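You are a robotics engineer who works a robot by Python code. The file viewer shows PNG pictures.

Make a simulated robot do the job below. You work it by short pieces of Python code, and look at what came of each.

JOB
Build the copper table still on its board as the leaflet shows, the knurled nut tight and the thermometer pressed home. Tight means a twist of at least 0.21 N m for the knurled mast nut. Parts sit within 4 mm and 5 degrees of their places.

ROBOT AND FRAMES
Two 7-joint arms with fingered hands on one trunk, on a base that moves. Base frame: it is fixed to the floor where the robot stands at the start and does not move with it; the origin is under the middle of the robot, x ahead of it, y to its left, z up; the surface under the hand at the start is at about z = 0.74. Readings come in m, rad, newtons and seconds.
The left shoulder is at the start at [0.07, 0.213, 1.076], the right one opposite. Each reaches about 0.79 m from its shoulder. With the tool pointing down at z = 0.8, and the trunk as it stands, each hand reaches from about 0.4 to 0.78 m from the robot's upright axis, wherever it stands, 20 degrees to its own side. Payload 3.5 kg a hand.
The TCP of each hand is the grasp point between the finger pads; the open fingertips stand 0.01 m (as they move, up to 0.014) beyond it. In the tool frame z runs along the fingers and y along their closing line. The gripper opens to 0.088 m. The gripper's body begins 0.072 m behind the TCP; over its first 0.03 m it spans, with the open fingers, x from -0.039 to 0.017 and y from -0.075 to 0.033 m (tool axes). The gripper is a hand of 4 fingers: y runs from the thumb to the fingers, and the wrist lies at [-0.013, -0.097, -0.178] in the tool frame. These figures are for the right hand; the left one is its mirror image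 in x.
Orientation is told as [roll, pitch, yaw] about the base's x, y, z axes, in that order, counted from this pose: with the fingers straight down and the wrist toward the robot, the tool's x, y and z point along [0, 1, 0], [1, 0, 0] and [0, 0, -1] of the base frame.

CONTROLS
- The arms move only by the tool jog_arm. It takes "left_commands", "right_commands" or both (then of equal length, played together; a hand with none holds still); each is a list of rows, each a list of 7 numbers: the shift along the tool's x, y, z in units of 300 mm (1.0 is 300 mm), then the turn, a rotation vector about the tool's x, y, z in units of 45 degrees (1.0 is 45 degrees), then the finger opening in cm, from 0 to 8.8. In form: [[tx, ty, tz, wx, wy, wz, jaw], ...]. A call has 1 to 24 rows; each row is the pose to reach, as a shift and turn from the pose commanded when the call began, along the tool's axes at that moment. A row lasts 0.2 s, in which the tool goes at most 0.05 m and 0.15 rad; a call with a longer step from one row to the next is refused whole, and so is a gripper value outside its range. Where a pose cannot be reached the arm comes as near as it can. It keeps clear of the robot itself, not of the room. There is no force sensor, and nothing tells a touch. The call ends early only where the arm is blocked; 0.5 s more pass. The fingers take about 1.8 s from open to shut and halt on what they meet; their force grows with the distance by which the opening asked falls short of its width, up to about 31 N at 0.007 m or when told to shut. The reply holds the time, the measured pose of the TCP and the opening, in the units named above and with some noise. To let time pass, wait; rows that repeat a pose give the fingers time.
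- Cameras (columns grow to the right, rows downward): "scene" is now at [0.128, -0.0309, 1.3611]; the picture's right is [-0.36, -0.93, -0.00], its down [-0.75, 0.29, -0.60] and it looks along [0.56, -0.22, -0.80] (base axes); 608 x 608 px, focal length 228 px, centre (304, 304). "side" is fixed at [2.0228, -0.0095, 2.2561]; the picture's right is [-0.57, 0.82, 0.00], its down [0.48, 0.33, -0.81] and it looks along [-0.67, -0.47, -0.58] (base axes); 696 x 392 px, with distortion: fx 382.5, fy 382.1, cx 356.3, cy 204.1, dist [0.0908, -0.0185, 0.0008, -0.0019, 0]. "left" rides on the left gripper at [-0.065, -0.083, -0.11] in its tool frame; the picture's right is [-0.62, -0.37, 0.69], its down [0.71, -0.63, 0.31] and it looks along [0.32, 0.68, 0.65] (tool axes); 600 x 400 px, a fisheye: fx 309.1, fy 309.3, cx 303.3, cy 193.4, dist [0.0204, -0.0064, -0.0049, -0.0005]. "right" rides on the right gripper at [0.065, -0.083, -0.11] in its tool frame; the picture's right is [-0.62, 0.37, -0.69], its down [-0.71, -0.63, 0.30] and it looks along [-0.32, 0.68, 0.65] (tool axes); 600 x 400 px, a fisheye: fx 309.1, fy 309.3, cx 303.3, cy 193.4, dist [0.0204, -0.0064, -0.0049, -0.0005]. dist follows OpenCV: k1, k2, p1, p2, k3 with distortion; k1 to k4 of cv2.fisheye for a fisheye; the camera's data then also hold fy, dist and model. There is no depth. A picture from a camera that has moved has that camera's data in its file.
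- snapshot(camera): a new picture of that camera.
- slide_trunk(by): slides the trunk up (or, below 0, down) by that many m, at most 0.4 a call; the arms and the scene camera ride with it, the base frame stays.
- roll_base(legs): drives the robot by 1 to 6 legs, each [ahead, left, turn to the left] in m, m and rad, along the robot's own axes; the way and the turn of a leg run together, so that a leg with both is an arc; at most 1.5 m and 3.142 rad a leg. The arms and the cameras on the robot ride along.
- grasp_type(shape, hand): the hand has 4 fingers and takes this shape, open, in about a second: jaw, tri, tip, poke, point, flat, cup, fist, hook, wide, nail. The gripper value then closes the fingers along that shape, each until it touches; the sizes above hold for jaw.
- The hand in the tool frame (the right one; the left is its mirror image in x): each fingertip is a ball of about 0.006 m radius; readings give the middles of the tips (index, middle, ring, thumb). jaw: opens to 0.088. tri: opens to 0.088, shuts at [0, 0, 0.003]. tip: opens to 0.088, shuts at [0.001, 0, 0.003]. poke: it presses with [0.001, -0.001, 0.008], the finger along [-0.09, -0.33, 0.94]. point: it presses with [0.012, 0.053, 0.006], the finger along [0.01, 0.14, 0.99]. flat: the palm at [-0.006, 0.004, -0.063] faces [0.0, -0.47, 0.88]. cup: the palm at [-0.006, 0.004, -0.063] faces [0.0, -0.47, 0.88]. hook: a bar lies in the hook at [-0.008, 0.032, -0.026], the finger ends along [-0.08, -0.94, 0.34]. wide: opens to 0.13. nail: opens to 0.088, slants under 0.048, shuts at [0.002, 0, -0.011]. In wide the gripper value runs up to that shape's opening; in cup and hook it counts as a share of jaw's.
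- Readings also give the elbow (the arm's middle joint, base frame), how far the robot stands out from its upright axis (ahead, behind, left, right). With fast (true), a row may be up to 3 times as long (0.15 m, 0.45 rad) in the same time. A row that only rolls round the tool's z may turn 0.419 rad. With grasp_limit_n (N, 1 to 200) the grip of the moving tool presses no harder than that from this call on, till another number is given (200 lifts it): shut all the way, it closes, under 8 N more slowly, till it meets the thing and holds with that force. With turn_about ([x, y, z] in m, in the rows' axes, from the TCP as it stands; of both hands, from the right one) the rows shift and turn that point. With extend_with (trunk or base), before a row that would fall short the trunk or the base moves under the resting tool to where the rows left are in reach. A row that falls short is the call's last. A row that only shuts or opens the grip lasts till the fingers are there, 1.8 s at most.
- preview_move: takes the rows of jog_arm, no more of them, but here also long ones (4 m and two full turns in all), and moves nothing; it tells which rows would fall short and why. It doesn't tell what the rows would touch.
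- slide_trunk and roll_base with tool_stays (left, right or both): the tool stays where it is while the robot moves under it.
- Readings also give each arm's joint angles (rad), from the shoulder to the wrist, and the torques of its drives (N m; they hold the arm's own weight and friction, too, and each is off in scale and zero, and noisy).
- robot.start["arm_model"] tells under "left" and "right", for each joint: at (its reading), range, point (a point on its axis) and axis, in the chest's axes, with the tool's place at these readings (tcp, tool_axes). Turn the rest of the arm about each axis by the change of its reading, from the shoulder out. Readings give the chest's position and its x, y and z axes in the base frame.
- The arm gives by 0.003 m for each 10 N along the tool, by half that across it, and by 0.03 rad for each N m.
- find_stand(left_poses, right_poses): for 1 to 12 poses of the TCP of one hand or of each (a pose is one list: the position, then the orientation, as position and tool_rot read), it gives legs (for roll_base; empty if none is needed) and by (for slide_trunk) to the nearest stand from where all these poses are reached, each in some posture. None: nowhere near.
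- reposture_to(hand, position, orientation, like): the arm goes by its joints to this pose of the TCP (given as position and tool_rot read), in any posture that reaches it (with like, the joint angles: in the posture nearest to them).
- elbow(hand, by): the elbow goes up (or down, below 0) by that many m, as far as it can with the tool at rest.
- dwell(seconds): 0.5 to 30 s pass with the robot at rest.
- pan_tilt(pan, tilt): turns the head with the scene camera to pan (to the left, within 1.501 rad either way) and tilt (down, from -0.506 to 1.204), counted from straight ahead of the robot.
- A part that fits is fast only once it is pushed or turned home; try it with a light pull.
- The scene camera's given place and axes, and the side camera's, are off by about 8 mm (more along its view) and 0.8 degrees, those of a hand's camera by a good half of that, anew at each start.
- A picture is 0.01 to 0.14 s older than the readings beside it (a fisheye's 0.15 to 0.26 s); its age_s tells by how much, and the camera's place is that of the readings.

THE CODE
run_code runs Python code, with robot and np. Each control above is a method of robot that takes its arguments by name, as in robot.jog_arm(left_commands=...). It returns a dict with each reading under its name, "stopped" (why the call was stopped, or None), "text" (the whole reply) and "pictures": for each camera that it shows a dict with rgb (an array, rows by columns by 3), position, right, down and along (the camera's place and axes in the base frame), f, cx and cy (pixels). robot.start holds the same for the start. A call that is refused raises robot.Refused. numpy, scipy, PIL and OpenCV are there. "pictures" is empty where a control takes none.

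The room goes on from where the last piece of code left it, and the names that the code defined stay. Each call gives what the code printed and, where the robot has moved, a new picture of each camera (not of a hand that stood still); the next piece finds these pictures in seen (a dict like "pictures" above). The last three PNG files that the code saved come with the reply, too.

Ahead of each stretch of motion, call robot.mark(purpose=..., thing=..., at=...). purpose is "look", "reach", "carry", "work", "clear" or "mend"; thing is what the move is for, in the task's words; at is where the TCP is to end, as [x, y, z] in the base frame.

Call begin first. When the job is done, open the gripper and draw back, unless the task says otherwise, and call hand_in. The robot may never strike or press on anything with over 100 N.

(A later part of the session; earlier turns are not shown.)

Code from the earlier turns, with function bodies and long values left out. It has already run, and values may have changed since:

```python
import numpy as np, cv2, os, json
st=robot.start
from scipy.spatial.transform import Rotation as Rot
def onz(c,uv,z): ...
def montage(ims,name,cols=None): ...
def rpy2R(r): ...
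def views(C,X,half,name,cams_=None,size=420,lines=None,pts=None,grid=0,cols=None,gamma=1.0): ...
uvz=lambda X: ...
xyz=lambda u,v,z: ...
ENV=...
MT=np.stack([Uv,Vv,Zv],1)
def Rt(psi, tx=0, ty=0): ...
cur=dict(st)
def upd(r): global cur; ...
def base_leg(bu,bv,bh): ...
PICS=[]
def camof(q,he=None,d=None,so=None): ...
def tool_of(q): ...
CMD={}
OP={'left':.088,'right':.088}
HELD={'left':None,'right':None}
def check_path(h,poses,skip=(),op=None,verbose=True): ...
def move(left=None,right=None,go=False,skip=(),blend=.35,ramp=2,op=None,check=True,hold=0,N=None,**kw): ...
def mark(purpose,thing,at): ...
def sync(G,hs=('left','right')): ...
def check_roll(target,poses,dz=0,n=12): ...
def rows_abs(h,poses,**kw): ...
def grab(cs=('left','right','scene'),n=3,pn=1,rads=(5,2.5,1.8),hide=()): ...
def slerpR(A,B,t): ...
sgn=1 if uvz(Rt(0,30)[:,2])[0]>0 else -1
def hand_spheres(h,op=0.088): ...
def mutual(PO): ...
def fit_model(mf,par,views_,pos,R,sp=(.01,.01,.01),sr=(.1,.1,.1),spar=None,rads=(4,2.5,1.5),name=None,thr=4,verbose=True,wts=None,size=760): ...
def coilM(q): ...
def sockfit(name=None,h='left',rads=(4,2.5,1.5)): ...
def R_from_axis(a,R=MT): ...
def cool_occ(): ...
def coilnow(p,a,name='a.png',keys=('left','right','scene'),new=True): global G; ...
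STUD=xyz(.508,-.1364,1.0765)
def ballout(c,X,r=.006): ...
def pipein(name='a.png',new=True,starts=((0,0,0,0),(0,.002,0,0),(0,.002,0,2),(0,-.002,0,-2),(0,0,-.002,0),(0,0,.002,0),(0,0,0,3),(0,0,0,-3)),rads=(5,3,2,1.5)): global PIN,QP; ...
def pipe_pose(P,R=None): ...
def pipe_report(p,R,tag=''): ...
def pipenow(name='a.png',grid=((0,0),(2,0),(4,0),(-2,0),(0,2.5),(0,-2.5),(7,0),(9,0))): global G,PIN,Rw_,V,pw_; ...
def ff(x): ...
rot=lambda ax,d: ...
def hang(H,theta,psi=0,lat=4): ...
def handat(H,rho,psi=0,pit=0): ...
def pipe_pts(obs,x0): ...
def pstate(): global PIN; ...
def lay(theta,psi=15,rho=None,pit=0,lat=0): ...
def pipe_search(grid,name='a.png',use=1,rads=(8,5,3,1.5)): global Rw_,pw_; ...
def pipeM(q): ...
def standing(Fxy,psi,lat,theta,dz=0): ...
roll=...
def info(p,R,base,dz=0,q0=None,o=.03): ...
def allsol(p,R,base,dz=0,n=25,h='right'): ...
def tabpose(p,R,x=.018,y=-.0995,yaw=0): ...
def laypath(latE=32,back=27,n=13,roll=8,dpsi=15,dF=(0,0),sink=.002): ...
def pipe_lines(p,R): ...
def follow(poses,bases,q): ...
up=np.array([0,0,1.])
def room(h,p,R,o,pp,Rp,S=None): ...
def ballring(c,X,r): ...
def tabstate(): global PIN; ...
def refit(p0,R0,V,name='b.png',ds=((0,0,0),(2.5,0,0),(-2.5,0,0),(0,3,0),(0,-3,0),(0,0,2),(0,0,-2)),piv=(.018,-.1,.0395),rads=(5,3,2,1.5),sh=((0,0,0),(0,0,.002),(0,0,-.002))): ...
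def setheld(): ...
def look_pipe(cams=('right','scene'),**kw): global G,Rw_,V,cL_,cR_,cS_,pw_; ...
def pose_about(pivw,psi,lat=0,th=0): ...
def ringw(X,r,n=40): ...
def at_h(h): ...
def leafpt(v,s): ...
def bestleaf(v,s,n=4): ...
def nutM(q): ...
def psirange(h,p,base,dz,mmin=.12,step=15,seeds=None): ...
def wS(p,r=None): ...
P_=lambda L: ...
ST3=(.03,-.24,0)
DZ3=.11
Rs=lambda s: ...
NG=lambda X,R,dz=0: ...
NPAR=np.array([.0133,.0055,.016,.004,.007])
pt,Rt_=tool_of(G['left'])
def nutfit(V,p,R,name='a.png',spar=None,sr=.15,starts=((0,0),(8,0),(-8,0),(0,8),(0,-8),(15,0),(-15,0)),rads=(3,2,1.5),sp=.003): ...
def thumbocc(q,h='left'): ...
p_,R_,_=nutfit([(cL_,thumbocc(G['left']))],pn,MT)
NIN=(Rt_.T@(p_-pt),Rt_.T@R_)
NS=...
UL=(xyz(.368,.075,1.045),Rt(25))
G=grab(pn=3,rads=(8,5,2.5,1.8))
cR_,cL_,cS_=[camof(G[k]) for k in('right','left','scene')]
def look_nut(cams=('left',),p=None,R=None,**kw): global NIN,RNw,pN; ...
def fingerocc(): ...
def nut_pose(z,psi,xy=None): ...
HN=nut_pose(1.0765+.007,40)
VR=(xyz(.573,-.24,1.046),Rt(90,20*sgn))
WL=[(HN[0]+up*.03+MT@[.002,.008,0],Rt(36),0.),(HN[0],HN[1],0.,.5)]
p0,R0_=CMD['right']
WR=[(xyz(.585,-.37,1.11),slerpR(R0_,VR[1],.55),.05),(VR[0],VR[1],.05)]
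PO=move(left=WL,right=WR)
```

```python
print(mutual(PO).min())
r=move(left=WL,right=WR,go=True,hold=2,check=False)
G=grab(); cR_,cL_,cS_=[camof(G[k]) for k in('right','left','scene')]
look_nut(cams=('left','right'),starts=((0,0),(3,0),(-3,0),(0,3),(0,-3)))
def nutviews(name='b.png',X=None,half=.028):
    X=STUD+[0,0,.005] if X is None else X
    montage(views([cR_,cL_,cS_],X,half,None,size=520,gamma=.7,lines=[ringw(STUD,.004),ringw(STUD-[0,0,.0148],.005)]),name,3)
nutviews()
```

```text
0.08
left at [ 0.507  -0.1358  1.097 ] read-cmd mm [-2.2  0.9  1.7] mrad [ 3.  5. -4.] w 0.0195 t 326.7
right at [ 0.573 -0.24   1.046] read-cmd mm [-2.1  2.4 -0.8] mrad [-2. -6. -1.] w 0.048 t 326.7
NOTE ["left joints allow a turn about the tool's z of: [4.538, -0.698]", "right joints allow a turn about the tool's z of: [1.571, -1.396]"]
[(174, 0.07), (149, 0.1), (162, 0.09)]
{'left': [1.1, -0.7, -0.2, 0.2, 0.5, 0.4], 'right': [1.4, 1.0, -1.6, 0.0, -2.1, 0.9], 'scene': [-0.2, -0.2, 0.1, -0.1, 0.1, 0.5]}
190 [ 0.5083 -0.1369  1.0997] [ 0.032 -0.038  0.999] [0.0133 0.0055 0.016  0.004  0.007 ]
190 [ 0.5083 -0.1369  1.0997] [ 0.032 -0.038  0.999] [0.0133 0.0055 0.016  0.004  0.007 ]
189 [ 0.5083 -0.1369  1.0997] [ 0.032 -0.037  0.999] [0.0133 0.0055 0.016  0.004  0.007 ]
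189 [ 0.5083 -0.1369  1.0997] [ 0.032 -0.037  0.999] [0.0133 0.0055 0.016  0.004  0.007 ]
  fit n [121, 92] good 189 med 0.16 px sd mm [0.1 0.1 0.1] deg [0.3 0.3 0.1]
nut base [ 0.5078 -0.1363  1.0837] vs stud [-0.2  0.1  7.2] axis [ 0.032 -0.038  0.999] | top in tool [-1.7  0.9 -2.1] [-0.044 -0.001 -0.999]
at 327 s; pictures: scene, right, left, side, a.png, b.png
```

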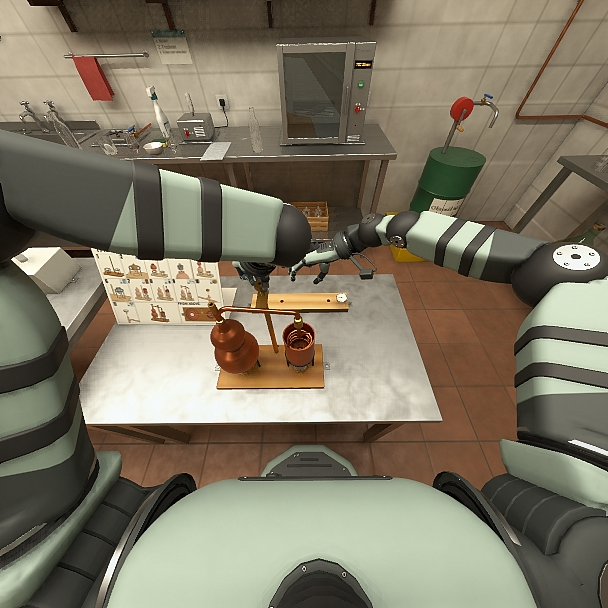

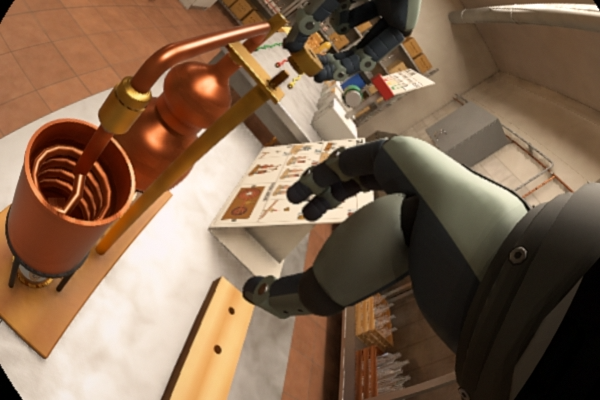

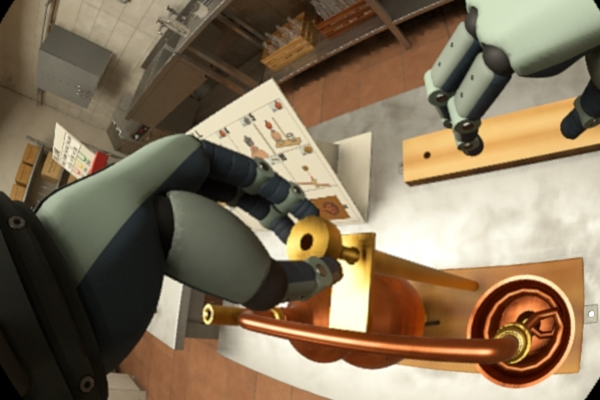

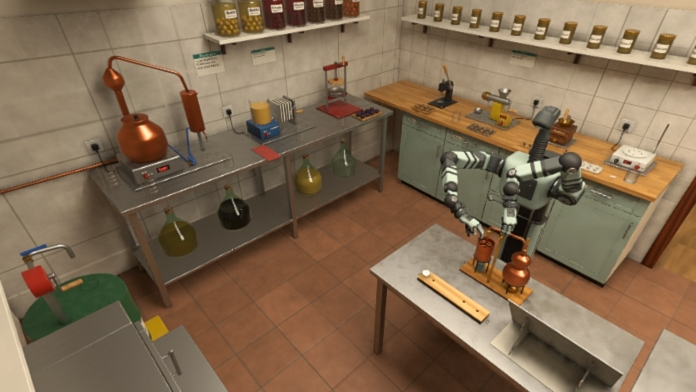

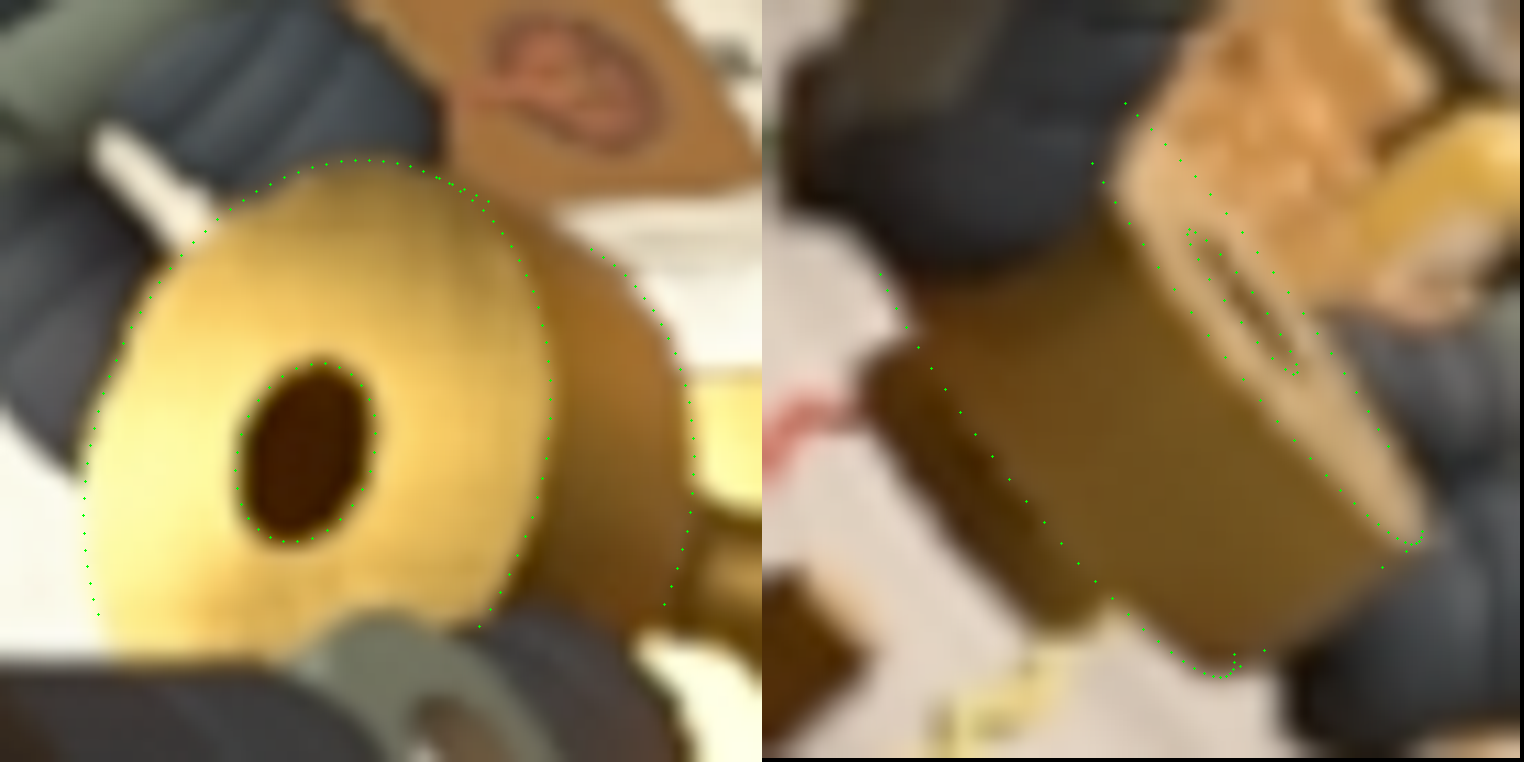

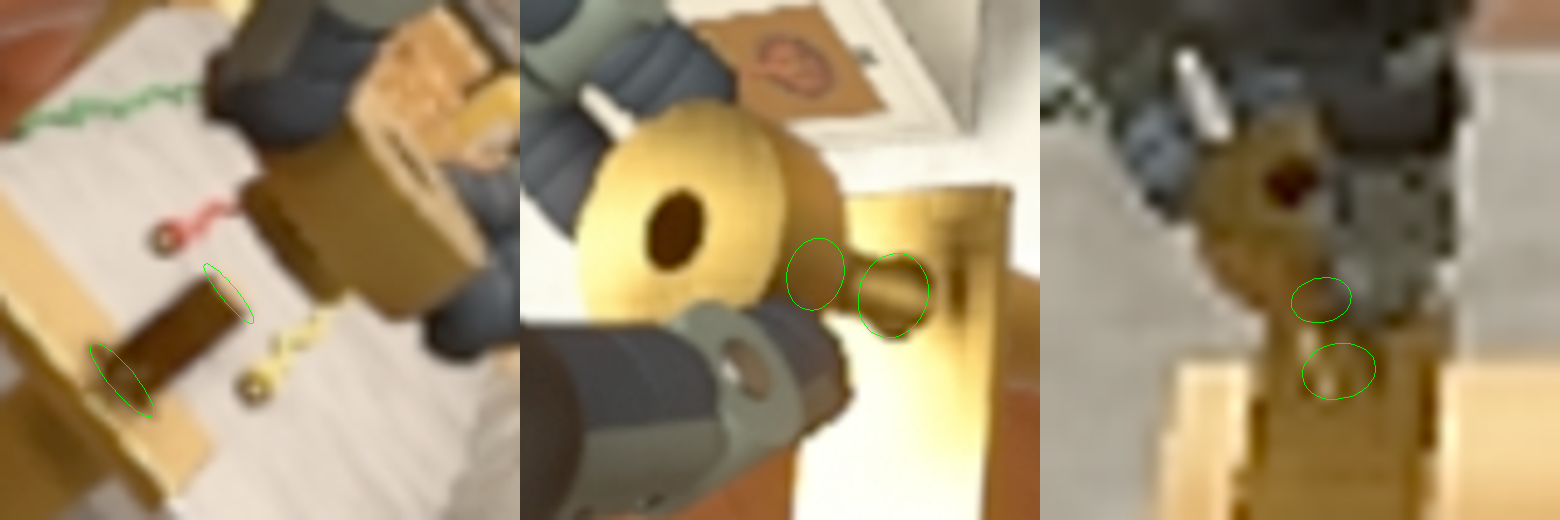

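```python
def studM(q):
    rs,zt,xh,yh=q
    return [('tube',[(0,0,.002),(0,0,zt-.001)],rs,1),('seg',(-.035,.013,0),(.0124,.013,0)),('seg',(-.035,-.013,0),(.0124,-.013,0)),('seg',(.0124,-.013,0),(.0124,.013,0))]
Sn=np.c_[pN+NS[:,:3]@RNw.T,NS[:,3]*1.1]; occ=np.r_[fingerocc(),Sn]
def st2(q):
    rs,zt,dx,dy,dz=q; o=np.array([dx,dy,dz])
    return [('tube',[(0,0,.002),(0,0,zt-.001)],rs,1)]+[('seg',np.array(a)+o,np.array(b)+o) for a,b in(((-.035,.013,0),(.0124,.013,0)),((-.035,-.013,0),(.0124,-.013,0)),((.0124,-.013,0),(.0124,.013,0)))]
o=fit_model(st2,[.0037,.0148,0,0,0],[(cL_,occ),(cR_,occ),(cS_,occ)],STUD-[0,0,.0148],MT,sp=(.002,.002,.001),sr=(.001,.001,.01),spar=[.0005,0,.001,.001,0],rads=(2.5,2,1.5),name='a.png')
print(np.round(uvz(o[0]),4),o[2])
```

```text
fit n [100, 112, 27] good 207 med 0.21 px sd mm [0.2 0.4 0.1] deg [0.1 0.1 0.2]
[ 0.508  -0.137   1.0613] [ 3.63217982e-03  1.48000000e-02  5.23538221e-04 -9.77891900e-05
  0.00000000e+00]
at 327 s; pictures: a.png
```

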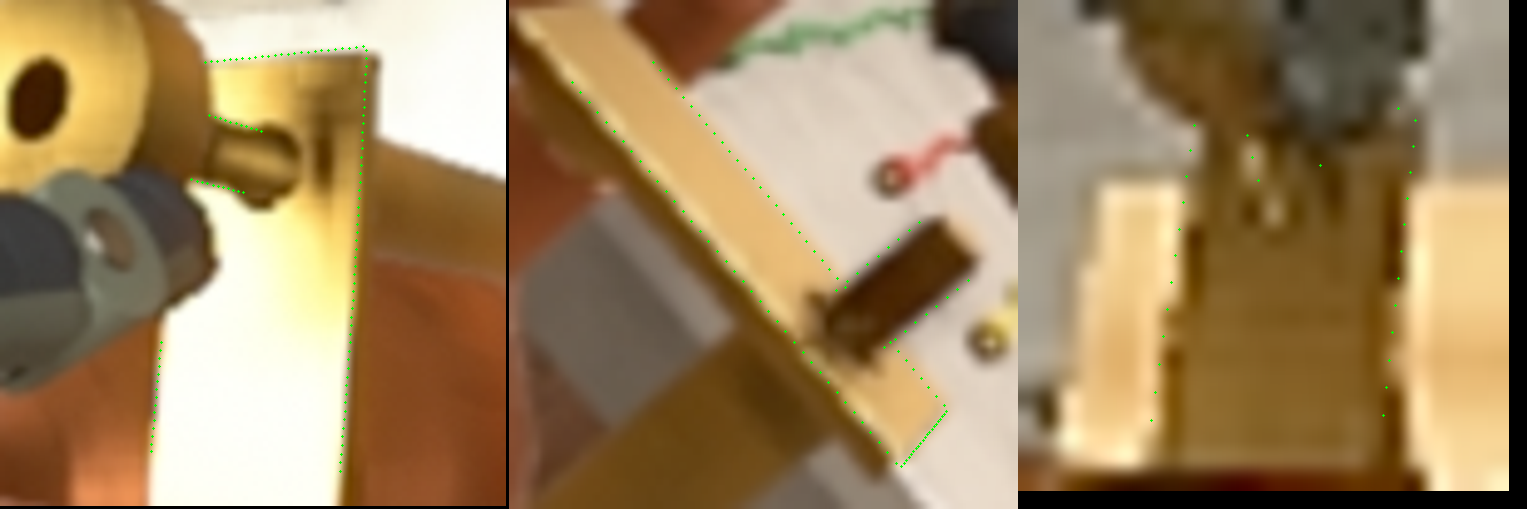

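```python
sync(G); AX=xyz(.508,-.1368,0); ZTAB=1.0613
pl,Rl=CMD['left']; a=RNw[:,2]; cr=np.cross(a,up); Rc=Rot.from_rotvec(cr*.8).as_matrix()@Rl
def nut_at(z,R): return np.r_[AX[:2],z]-R@NIN[0],R
PO=[nut_at(1.0765+h,slerpR(Rl,Rc,s))+(0.,) for h,s in((.0062,.4),(.0042,.85),(.002,1),(0,1),(-.002,1),(-.0038,1),(-.005,1))]
mark('carry','knurled nut',PO[-1][0])
r=rows_abs('left',PO+[PO[-1]]*2)
def nutstate(starts=((0,0),(3,0),(-3,0),(0,3),(0,-3)),zs=(0,.002,.004),X=None):
    global G,cR_,cL_,cS_,NIN,pN,RNw
    G=grab(); cR_,cL_,cS_=[camof(G[k]) for k in('right','left','scene')]
    pt,Rt_=tool_of(G['left']); Vn=[(cL_,thumbocc(G['left'])),(cR_,fingerocc())]; res_=[]
    b=pt+Rt_@NIN[0] if X is None else X
    for z in zs:
        for a_,b_ in starts:
            o=fit_model(nutM,NPAR,Vn,np.r_[AX[:2],b[2]+z],MT@Rot.from_rotvec(np.radians([a_,b_,0])).as_matrix(),sp=(.002,.002,.003),sr=(.06,.06,.001),rads=(3,2,1.5),verbose=False); res_.append((fit_model.score,o))
    res_.sort(key=lambda x:-x[0]); print([(int(s),round(float(o[0][2]),4)) for s,o in res_[:5]])
    pN,RNw,_=fit_model(nutM,NPAR,Vn,*res_[0][1][:2],sp=(.002,.002,.003),sr=(.06,.06,.001),rads=(1.5,),name='a.png'); NIN=(Rt_.T@(pN-pt),Rt_.T@RNw)
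    print('nut off axis',np.round(uvz(pN-AX)[:2]*1000,1),'gap over tab mm',round((pN[2]-ZTAB)*1000,2),'axis',np.round(uvz(RNw[:,2]),3),'| top in tool',np.round((NIN[0]+NIN[1]@[0,0,.016])*1000,1),'tool-cmd',np.round(uvz(pt-CMD['left'][0])*1000,1))
    print(np.array(cur['left_fingertips'])[[0,1,3]].tolist(),cur['left_gripper_width'],cur['left_joint torques'])
    nutviews(X=STUD)
nutstate()
```

```text
sync left [-0.5 -0.4  0.7] [ 3.  4. -4.]
sync right [-1.5 -0.5 -1.3] [-1. -5. -1.]
left at [ 0.5064 -0.1363  1.0854] read-cmd [-0.9  1.9 -0.1] [ 0. -3.  8.] w 0.0186 tq [10.56, 1.36, 1.84, -4.34, 0.75, 0.18, 0.09] t 328.6
[(178, 0.09), (149, 0.09), (155, 0.1)]
{'left': [0.6, -0.1, -0.3, -0.6, 0.3, 0.2], 'right': [1.6, 0.9, -1.4, -0.4, -1.4, 0.6], 'scene': [-0.2, -0.2, 0.1, -0.1, 0.1, 0.5]}
[(167, 1.0709), (167, 1.0709), (167, 1.0709), (166, 1.0709), (166, 1.0709)]
  fit n [127, 83] good 167 med 0.18 px sd mm [0.1 0.1 0.1] deg [0.2 0.3 0.1]
nut off axis [0.3 0.6] gap over tab mm 9.61 axis [-0.015  0.035  0.999] | top in tool [-0.9  1.3 -1.7] tool-cmd [ 0.1  0.4 -0.2]
[[-0.0083, 0.0158, 0.0042], [0.0074, 0.0152, 0.0025], [0.0, -0.0174, 0.0019]] 0.0186 [10.56, 1.36, 1.84, -4.34, 0.75, 0.18, 0.09]
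at 329 s; pictures: scene, left, side, a.png, b.png
```

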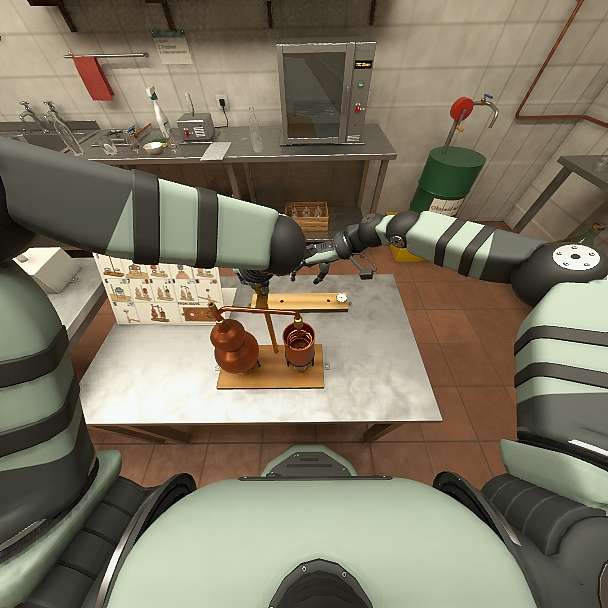

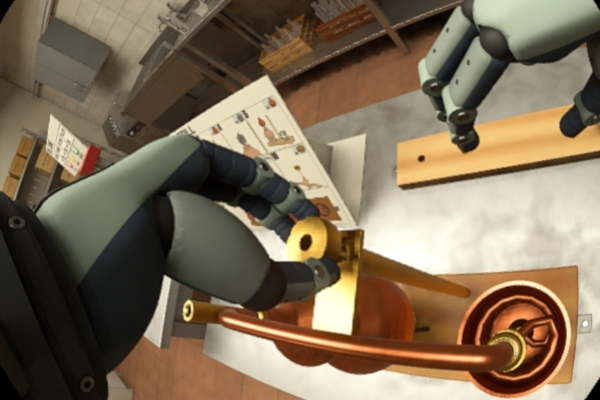

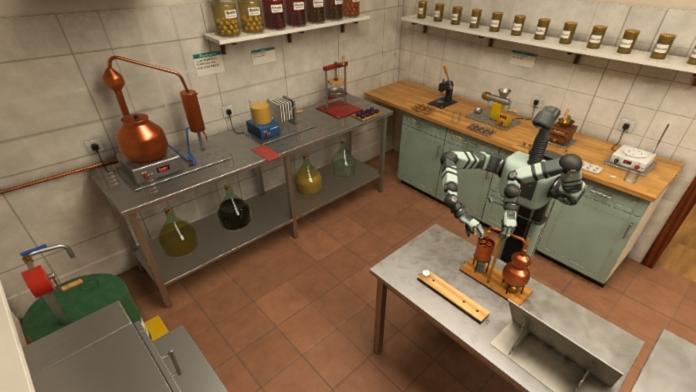

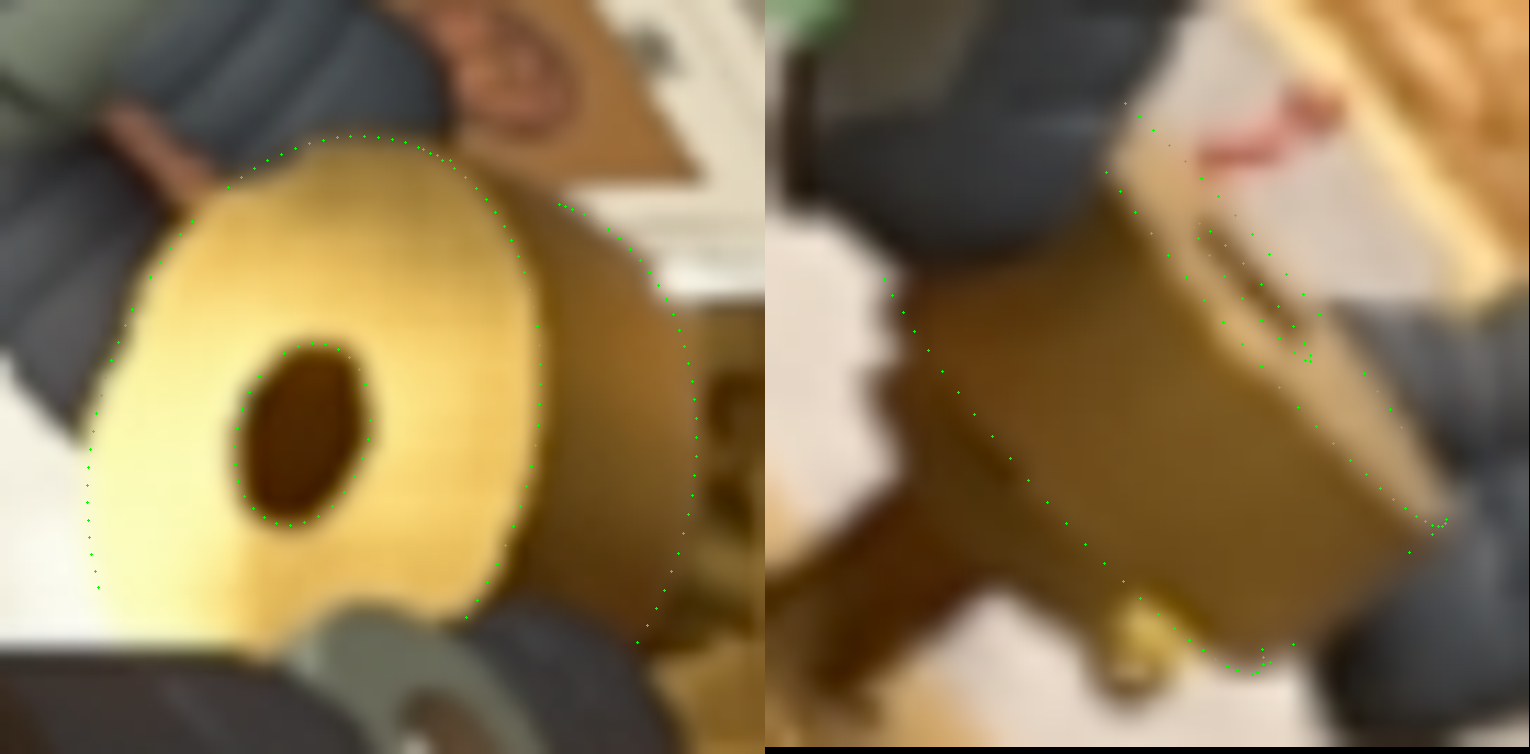

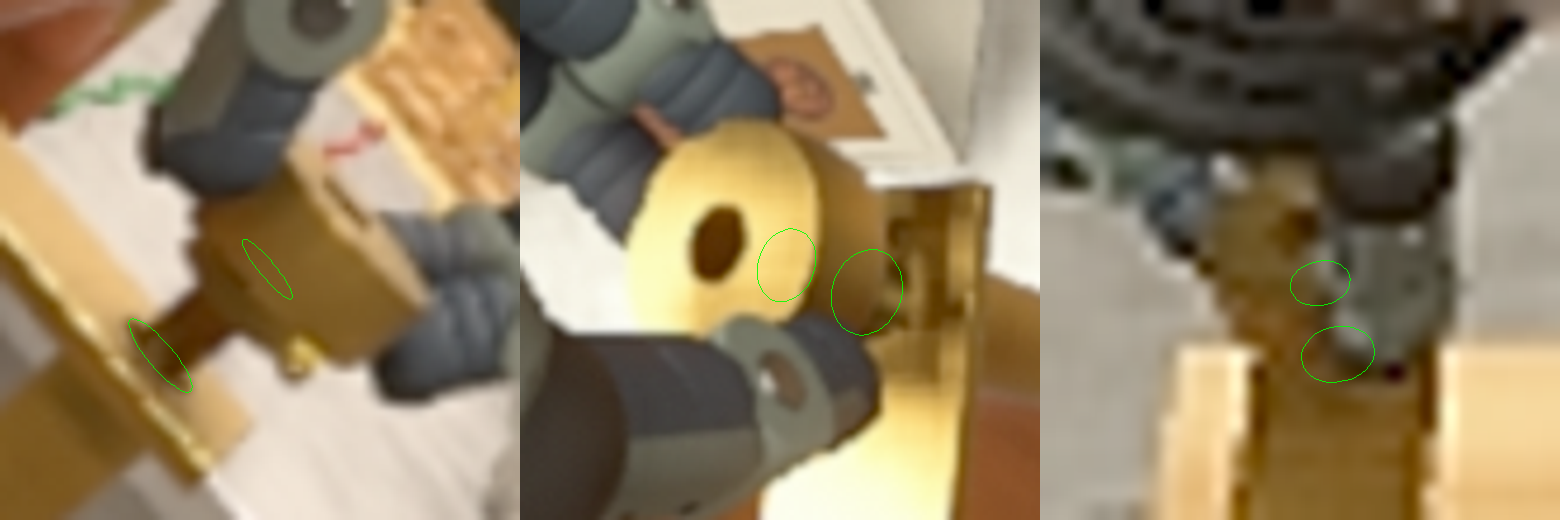

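```python
sync(G,('left',)); pl,Rl=CMD['left']; NOFF=np.array([-.0008,.0011,0])
def hand_at(gap,R): return np.r_[AX[:2],ZTAB+gap+.0142]-R@NOFF,R
print(np.round(uvz(pl-hand_at(.0096,Rt(40))[0])*1000,1))
PO=[hand_at(g,slerpR(Rl,Rt(40),s))+(0.,) for g,s in((.0086,.4),(.007,.8),(.0054,1),(.004,1),(.003,1))]
r=rows_abs('left',PO+[PO[-1]]*2)
nutstate()
```

```text
sync left [ 0.1  0.4 -0.2] [ 1. -3.  9.]
[-0.1  1.1  0. ]
left at [ 0.5066 -0.1369  1.0785] read-cmd [-0.9  1.3  2.2] [-4. -6. -5.] w 0.0183 tq [9.51, 1.5, 1.68, -3.26, 0.47, -0.37, 0.06] t 330.1
[(170, 0.09), (148, 0.1), (150, 0.09)]
{'left': [0.6, -0.6, -0.9, 0.4, 0.1, -0.0], 'right': [1.6, 1.0, -1.5, -0.4, -1.4, 0.6], 'scene': [-0.3, -0.2, 0.2, -0.1, 0.2, 0.4]}
[(176, 1.0666), (176, 1.0666), (176, 1.0666), (176, 1.0666), (175, 1.0666)]
  fit n [131, 88] good 176 med 0.21 px sd mm [0.1 0.1 0.1] deg [0.2 0.4 0.1]
nut off axis [0.2 0.3] gap over tab mm 5.3 axis [-0.013 -0.011  1.   ] | top in tool [-1.1  1.1 -2.1] tool-cmd [-0.2  0.4  2. ]
[[-0.008, 0.0154, 0.0038], [0.0074, 0.0152, 0.0025], [0.0, -0.0174, 0.0019]] 0.0183 [9.51, 1.5, 1.68, -3.26, 0.47, -0.37, 0.06]
at 330 s; pictures: scene, left, side, a.png, b.png
```

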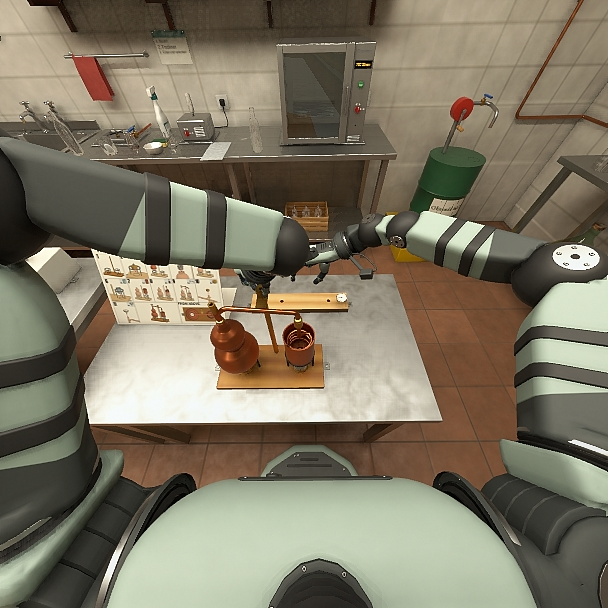

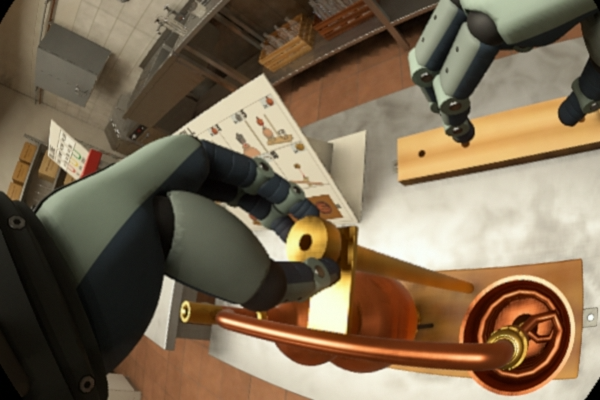

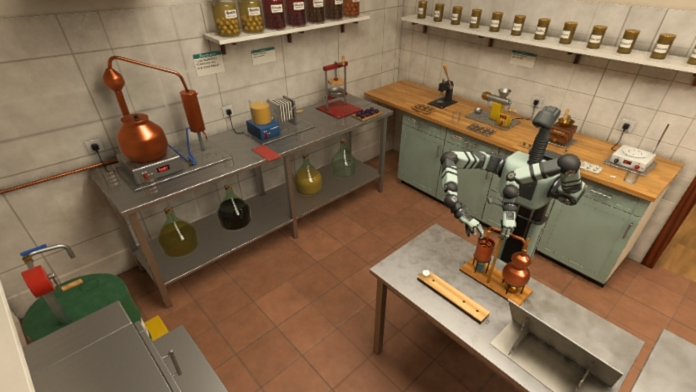

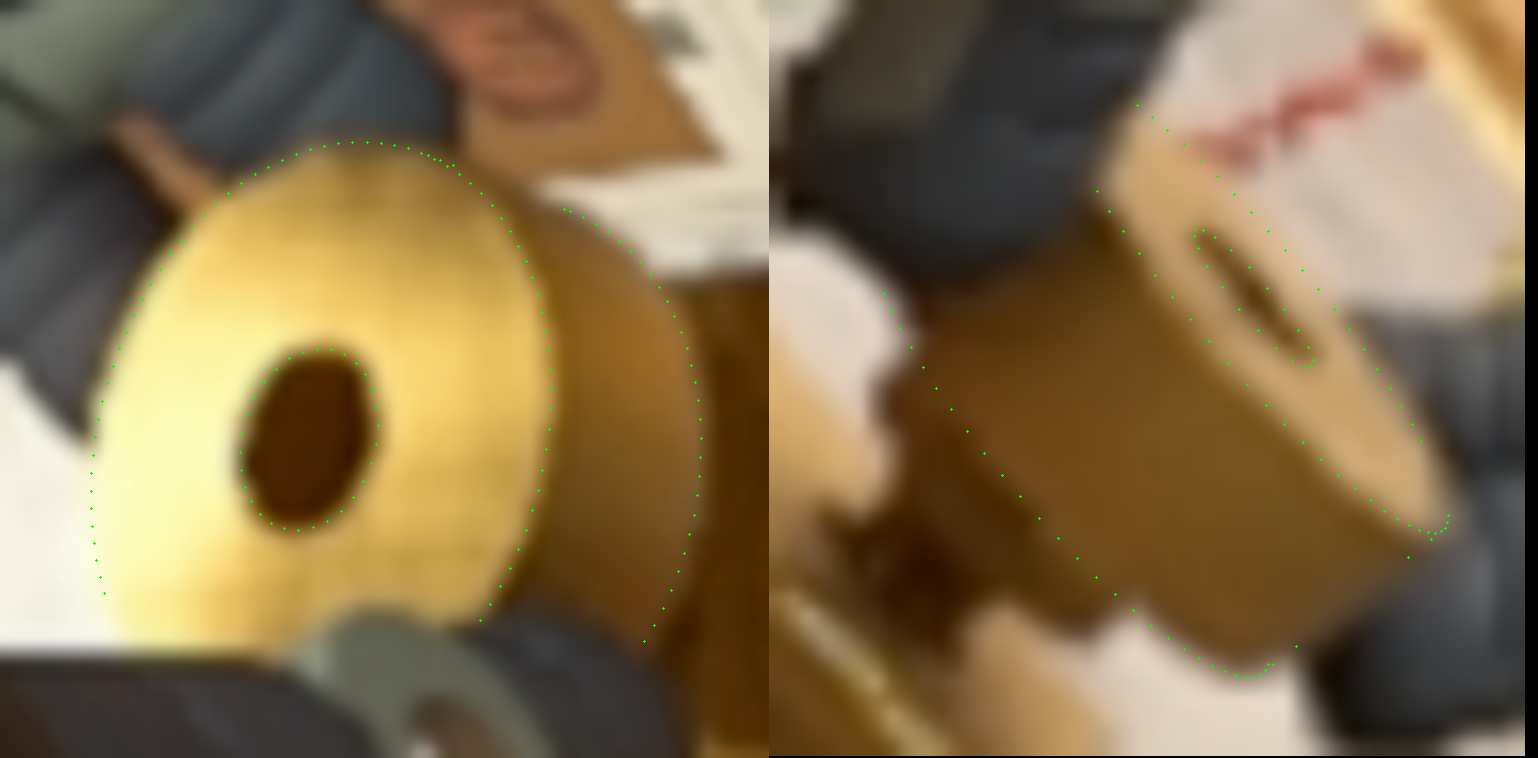

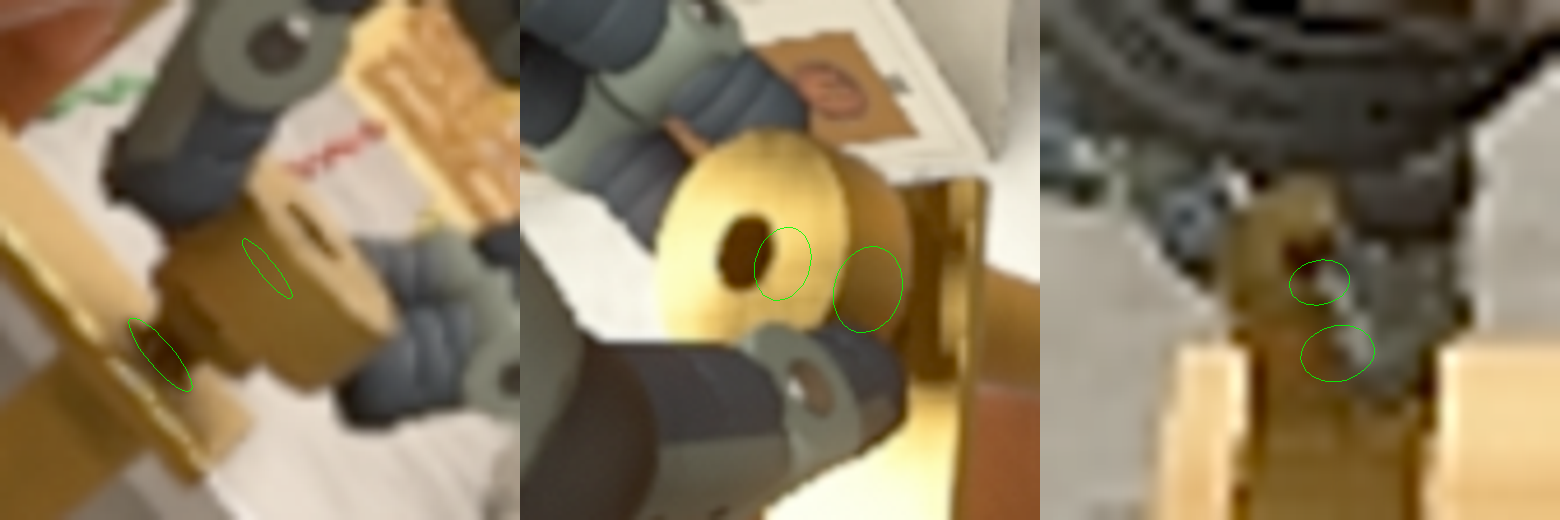

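```python
def prof(ang,n,ramp=2.):
    w=np.minimum(1,np.minimum((np.arange(n)+.5)/ramp,(n-.5-np.arange(n))/ramp)); return np.cumsum(w)/w.sum()*ang
def turn_rows(deg,n,o,dz=0,hold=0,ramp=2.):
    A=prof(deg,n,ramp); rows=[[0,0,float(dz*a/deg/.3),0,0,float(a/45),o*100] for a in A]; return rows+[rows[-1]]*hold
TA=[-.001,.0011,0.]
rows=turn_rows(240,20,0.,hold=2); print(np.round(np.diff([0]+[r_[5] for r_ in rows])*np.pi/4,2))
print(robot.preview_move(left_commands=rows,turn_about=TA)['text'].split('\n')[0])
p0,R0_=CMD['left']
def turned(p,R,deg,dz=0):
    R1=R@Rot.from_rotvec([0,0,np.radians(deg)]).as_matrix(); return p+R@TA-R1@TA+R[:,2]*dz,R1
PO=[turned(p0,R0_,r_[5]*45)+(.02,) for r_ in rows]; check_path('left',PO,skip=('mast',)); print(mutual({'left':PO}).min())
```

```text
[0.06 0.17 0.23 0.23 0.23 0.23 0.23 0.23 0.23 0.23 0.23 0.23 0.23 0.23
 0.23 0.23 0.23 0.23 0.17 0.06 0.   0.  ]
every row is in reach
left 22 rows; hand (0.008, 'pipe', 2) arm (0.131, 'pipe', 7) held (0.004, 'pipe', 0) ikerr 0.0000 margin 0.12 [ 2.19 -0.08  0.27  1.06 -0.77 -1.88 -2.39]
0.056
at 330 s; pictures: scene, side
```

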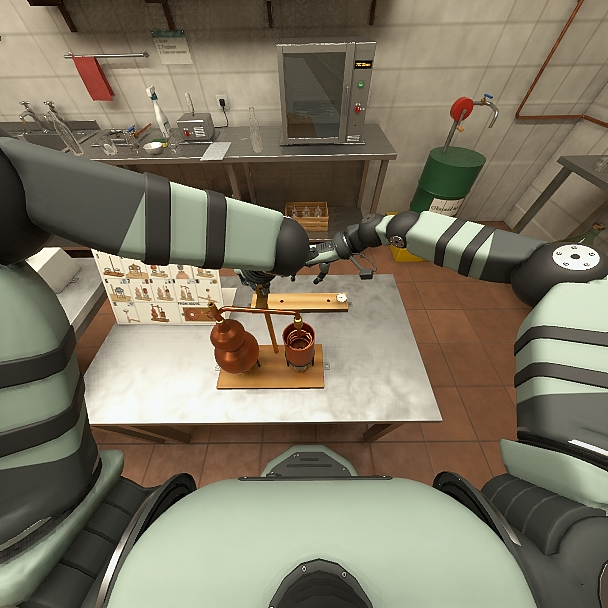

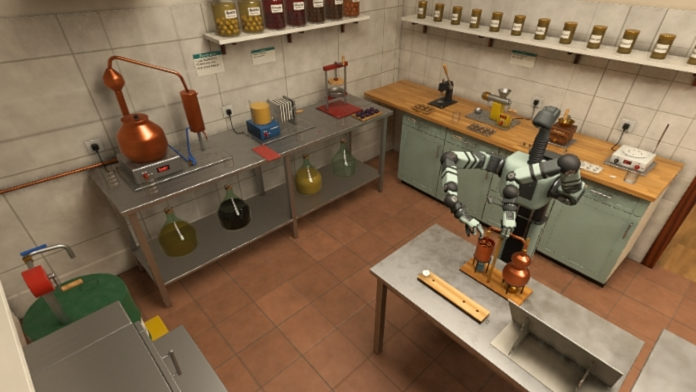

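```python
def do_rows(rows,**kw):
    p0,R0_=CMD['left']; r=upd(robot.jog_arm(left_commands=rows,turn_about=TA,**kw)); L=rows[-1]
    p,R=turned(p0,R0_,L[5]*45); CMD['left']=(p+R0_@np.array(L[:3])*.3,R); OP['left']=L[6]/100
    dr=Rot.from_matrix(rpy2R(r['left_tool_rot'])@R.T).as_rotvec()
    print('read-cmd',np.round(uvz(np.array(r['left_position'])-CMD['left'][0])*1000,1),np.round(dr@MT*1000),'q',r['left_joint angles'],'t',r['t'])
    print([l for l in r['text'].split('\n') if (':' not in l or l.split(':')[0] not in st) and 'right joints' not in l]); return r
mark('work','knurled nut',CMD['left'][0])
r=do_rows(turn_rows(230,19,0.,hold=2))
nutstate(zs=(-.001,0,.001))
```

```text
read-cmd [-1.8  0.3  2.1] [-9. -3. -9.] q [2.276, -0.084, 0.25, 1.164, -0.379, -1.77, -2.655] t 334.5
["left joints allow a turn about the tool's z of: [0.524, -4.712]"]
[(103, 0.18), (148, 0.09), (166, 0.09)]
{'left': [1.4, 0.9, -1.3, 0.7, -1.0, -0.7], 'right': [1.7, 1.3, -1.5, -0.1, -1.8, 0.8], 'scene': [-0.1, -0.0, -0.0, -0.0, 0.0, 0.6]}
[(168, 1.0662), (168, 1.0662), (167, 1.0662), (167, 1.0662), (167, 1.0662)]
  fit n [122, 84] good 167 med 0.22 px sd mm [0.1 0.1 0.1] deg [0.3 0.3 0.1]
nut off axis [-0.5  0.7] gap over tab mm 4.86 axis [ 0.011 -0.028  1.   ] | top in tool [-0.9  1.7 -1.9] tool-cmd [0.1 0.4 1.8]
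[[-0.0082, 0.0161, 0.0033], [0.0079, 0.0141, 0.0027], [-0.0005, -0.0153, 0.0035]] 0.018 [14.8, 0.79, -0.25, -5.27, -0.02, -0.2, 0.1]
at 334 s; pictures: scene, left, side, a.png, b.png
```

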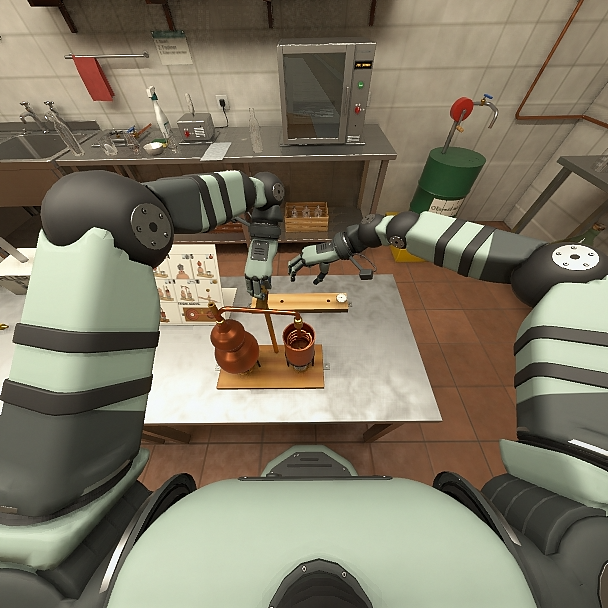

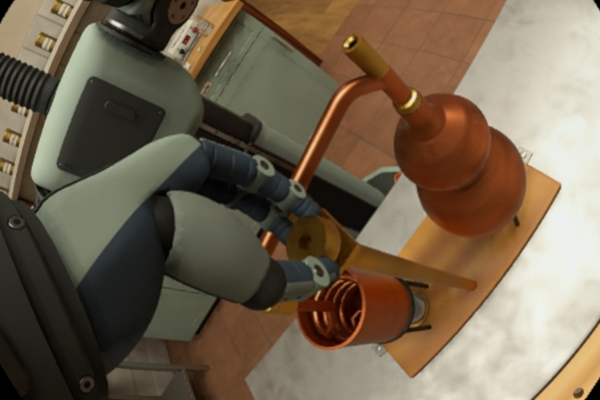

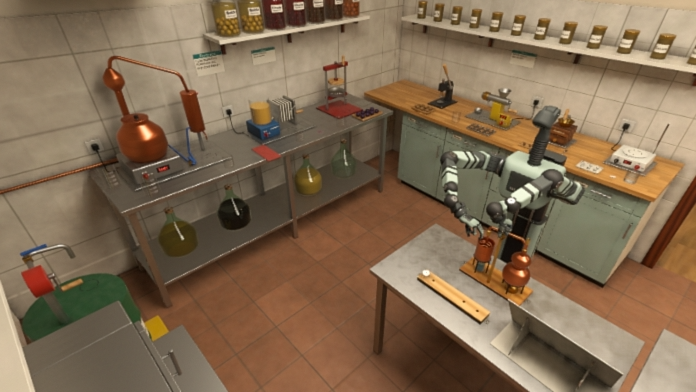

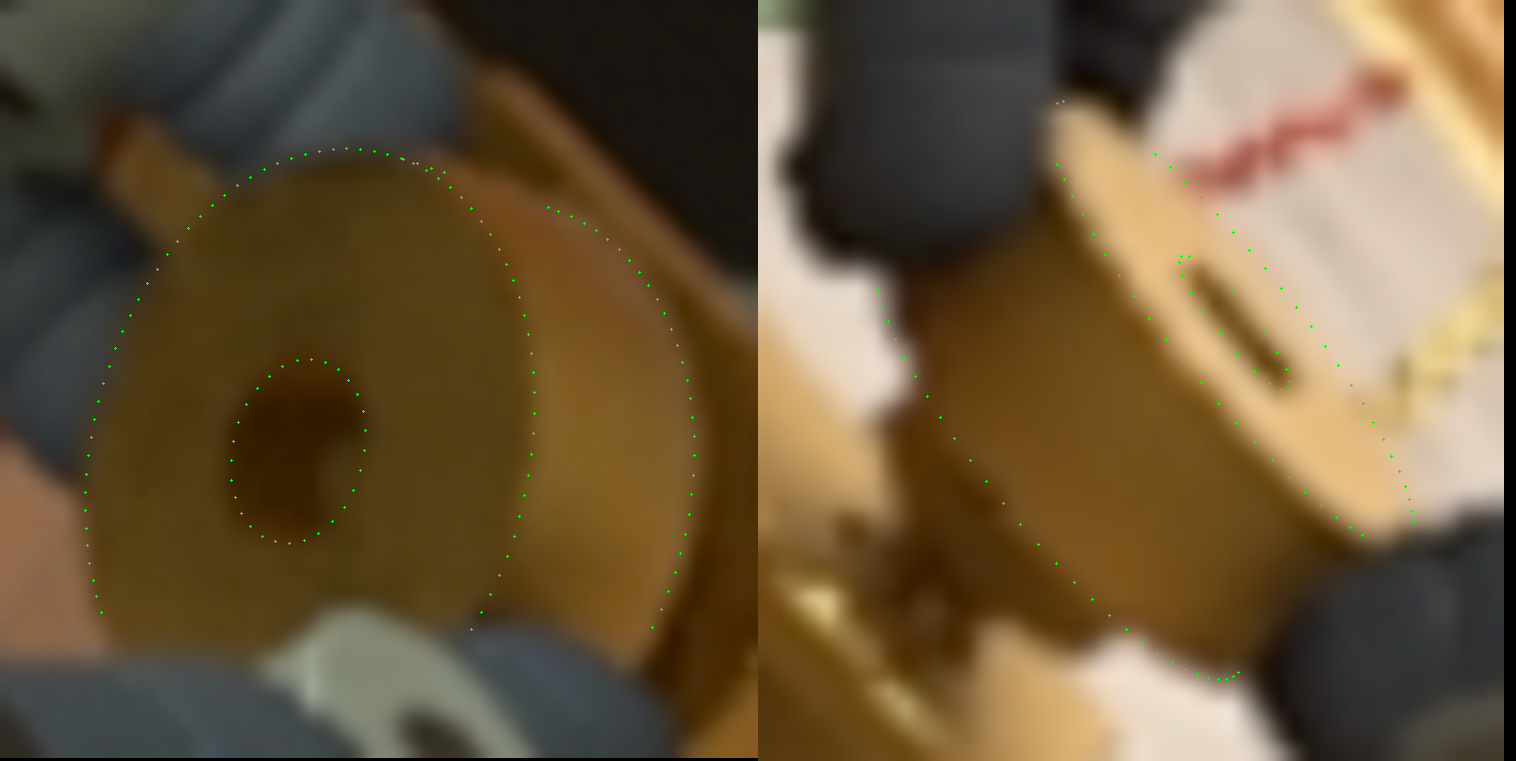

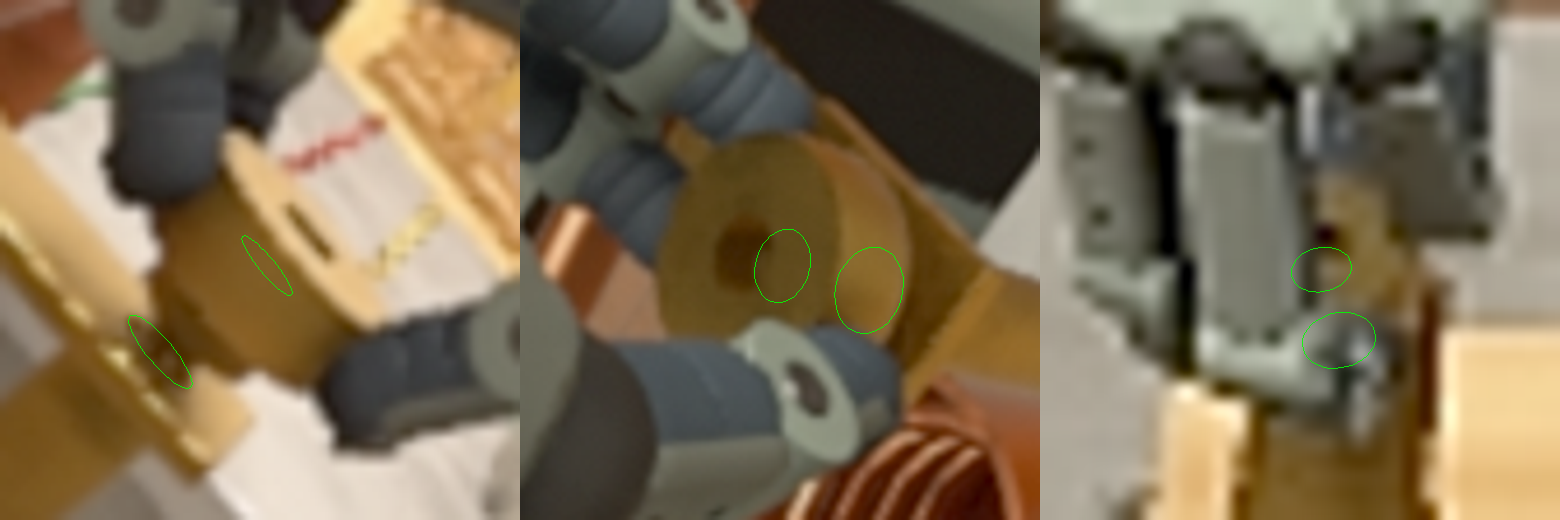

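```python
CR0=dict(cR_); GAPS=[]
def gap_right(raw=None,g0=None,occ=None,name=None):
    c=dict(CR0); c['rgb']=raw['rgb']
    for k in list(c):
        if k not in('rgb','position','right','down','along','f','fy','cx','cy','dist','model'): c.pop(k)
    c.update({k:v for k,v in raw.items() if k not in c}); res_=[]
    for z in(-.0012,-.0006,0,.0006):
        o=fit_model(nutM,NPAR,[(c,occ)],np.r_[AX[:2],ZTAB+g0+z],MT,sp=(.0005,.0005,.003),sr=(.02,.02,.001),rads=(2,1.5),verbose=False); res_.append((fit_model.score,o[0][2]-ZTAB))
    res_.sort(reverse=True); return res_[0][1]
def occ_of(q):
    pt,Rt_=tool_of(q); S=hand_spheres('left',q['rd']['left_gripper_width']+.003); return np.c_[pt+S[:,:3]@Rt_.T,S[:,3]]
Ls=[i for i,q in enumerate(PICS) if q['cam']=='left' and q['rd']['t']>329.5]
for i in Ls: print(PICS[i]['rd']['t'],PICS[i+1]['cam'],round(gap_right(PICS[i+1]['raw'],.005,occ_of(PICS[i]))*1000,2))
def back_rows(deg,dz,n=14,o=.038):
    A=prof(deg,n); rows=[[0,0,float(dz*.5/.3),0,0,0,3.2]]
    for k,a in enumerate(A): rows.append([0,0,float((dz-.0012*np.sin(np.pi*(k+.5)/n))/.3),0,0,float(-a/45),o*100 if k<n-1 else 3.3])
    rows+= [[0,0,float(dz/.3),0,0,float(-deg/45),0.]]*2; return rows
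rows=back_rows(240,-.001); print(np.round(np.diff([0]+[r_[5] for r_ in rows])*np.pi/4,2)); print(robot.preview_move(left_commands=rows,turn_about=TA)['text'].split('\n')[0])
```

```text
330.1 right 5.8
334.5 right 4.89
[ 0.   -0.09 -0.26 -0.35 -0.35 -0.35 -0.35 -0.35 -0.35 -0.35 -0.35 -0.35
 -0.35 -0.26 -0.09  0.    0.  ]
every row is in reach
at 334 s; pictures: scene, side
```

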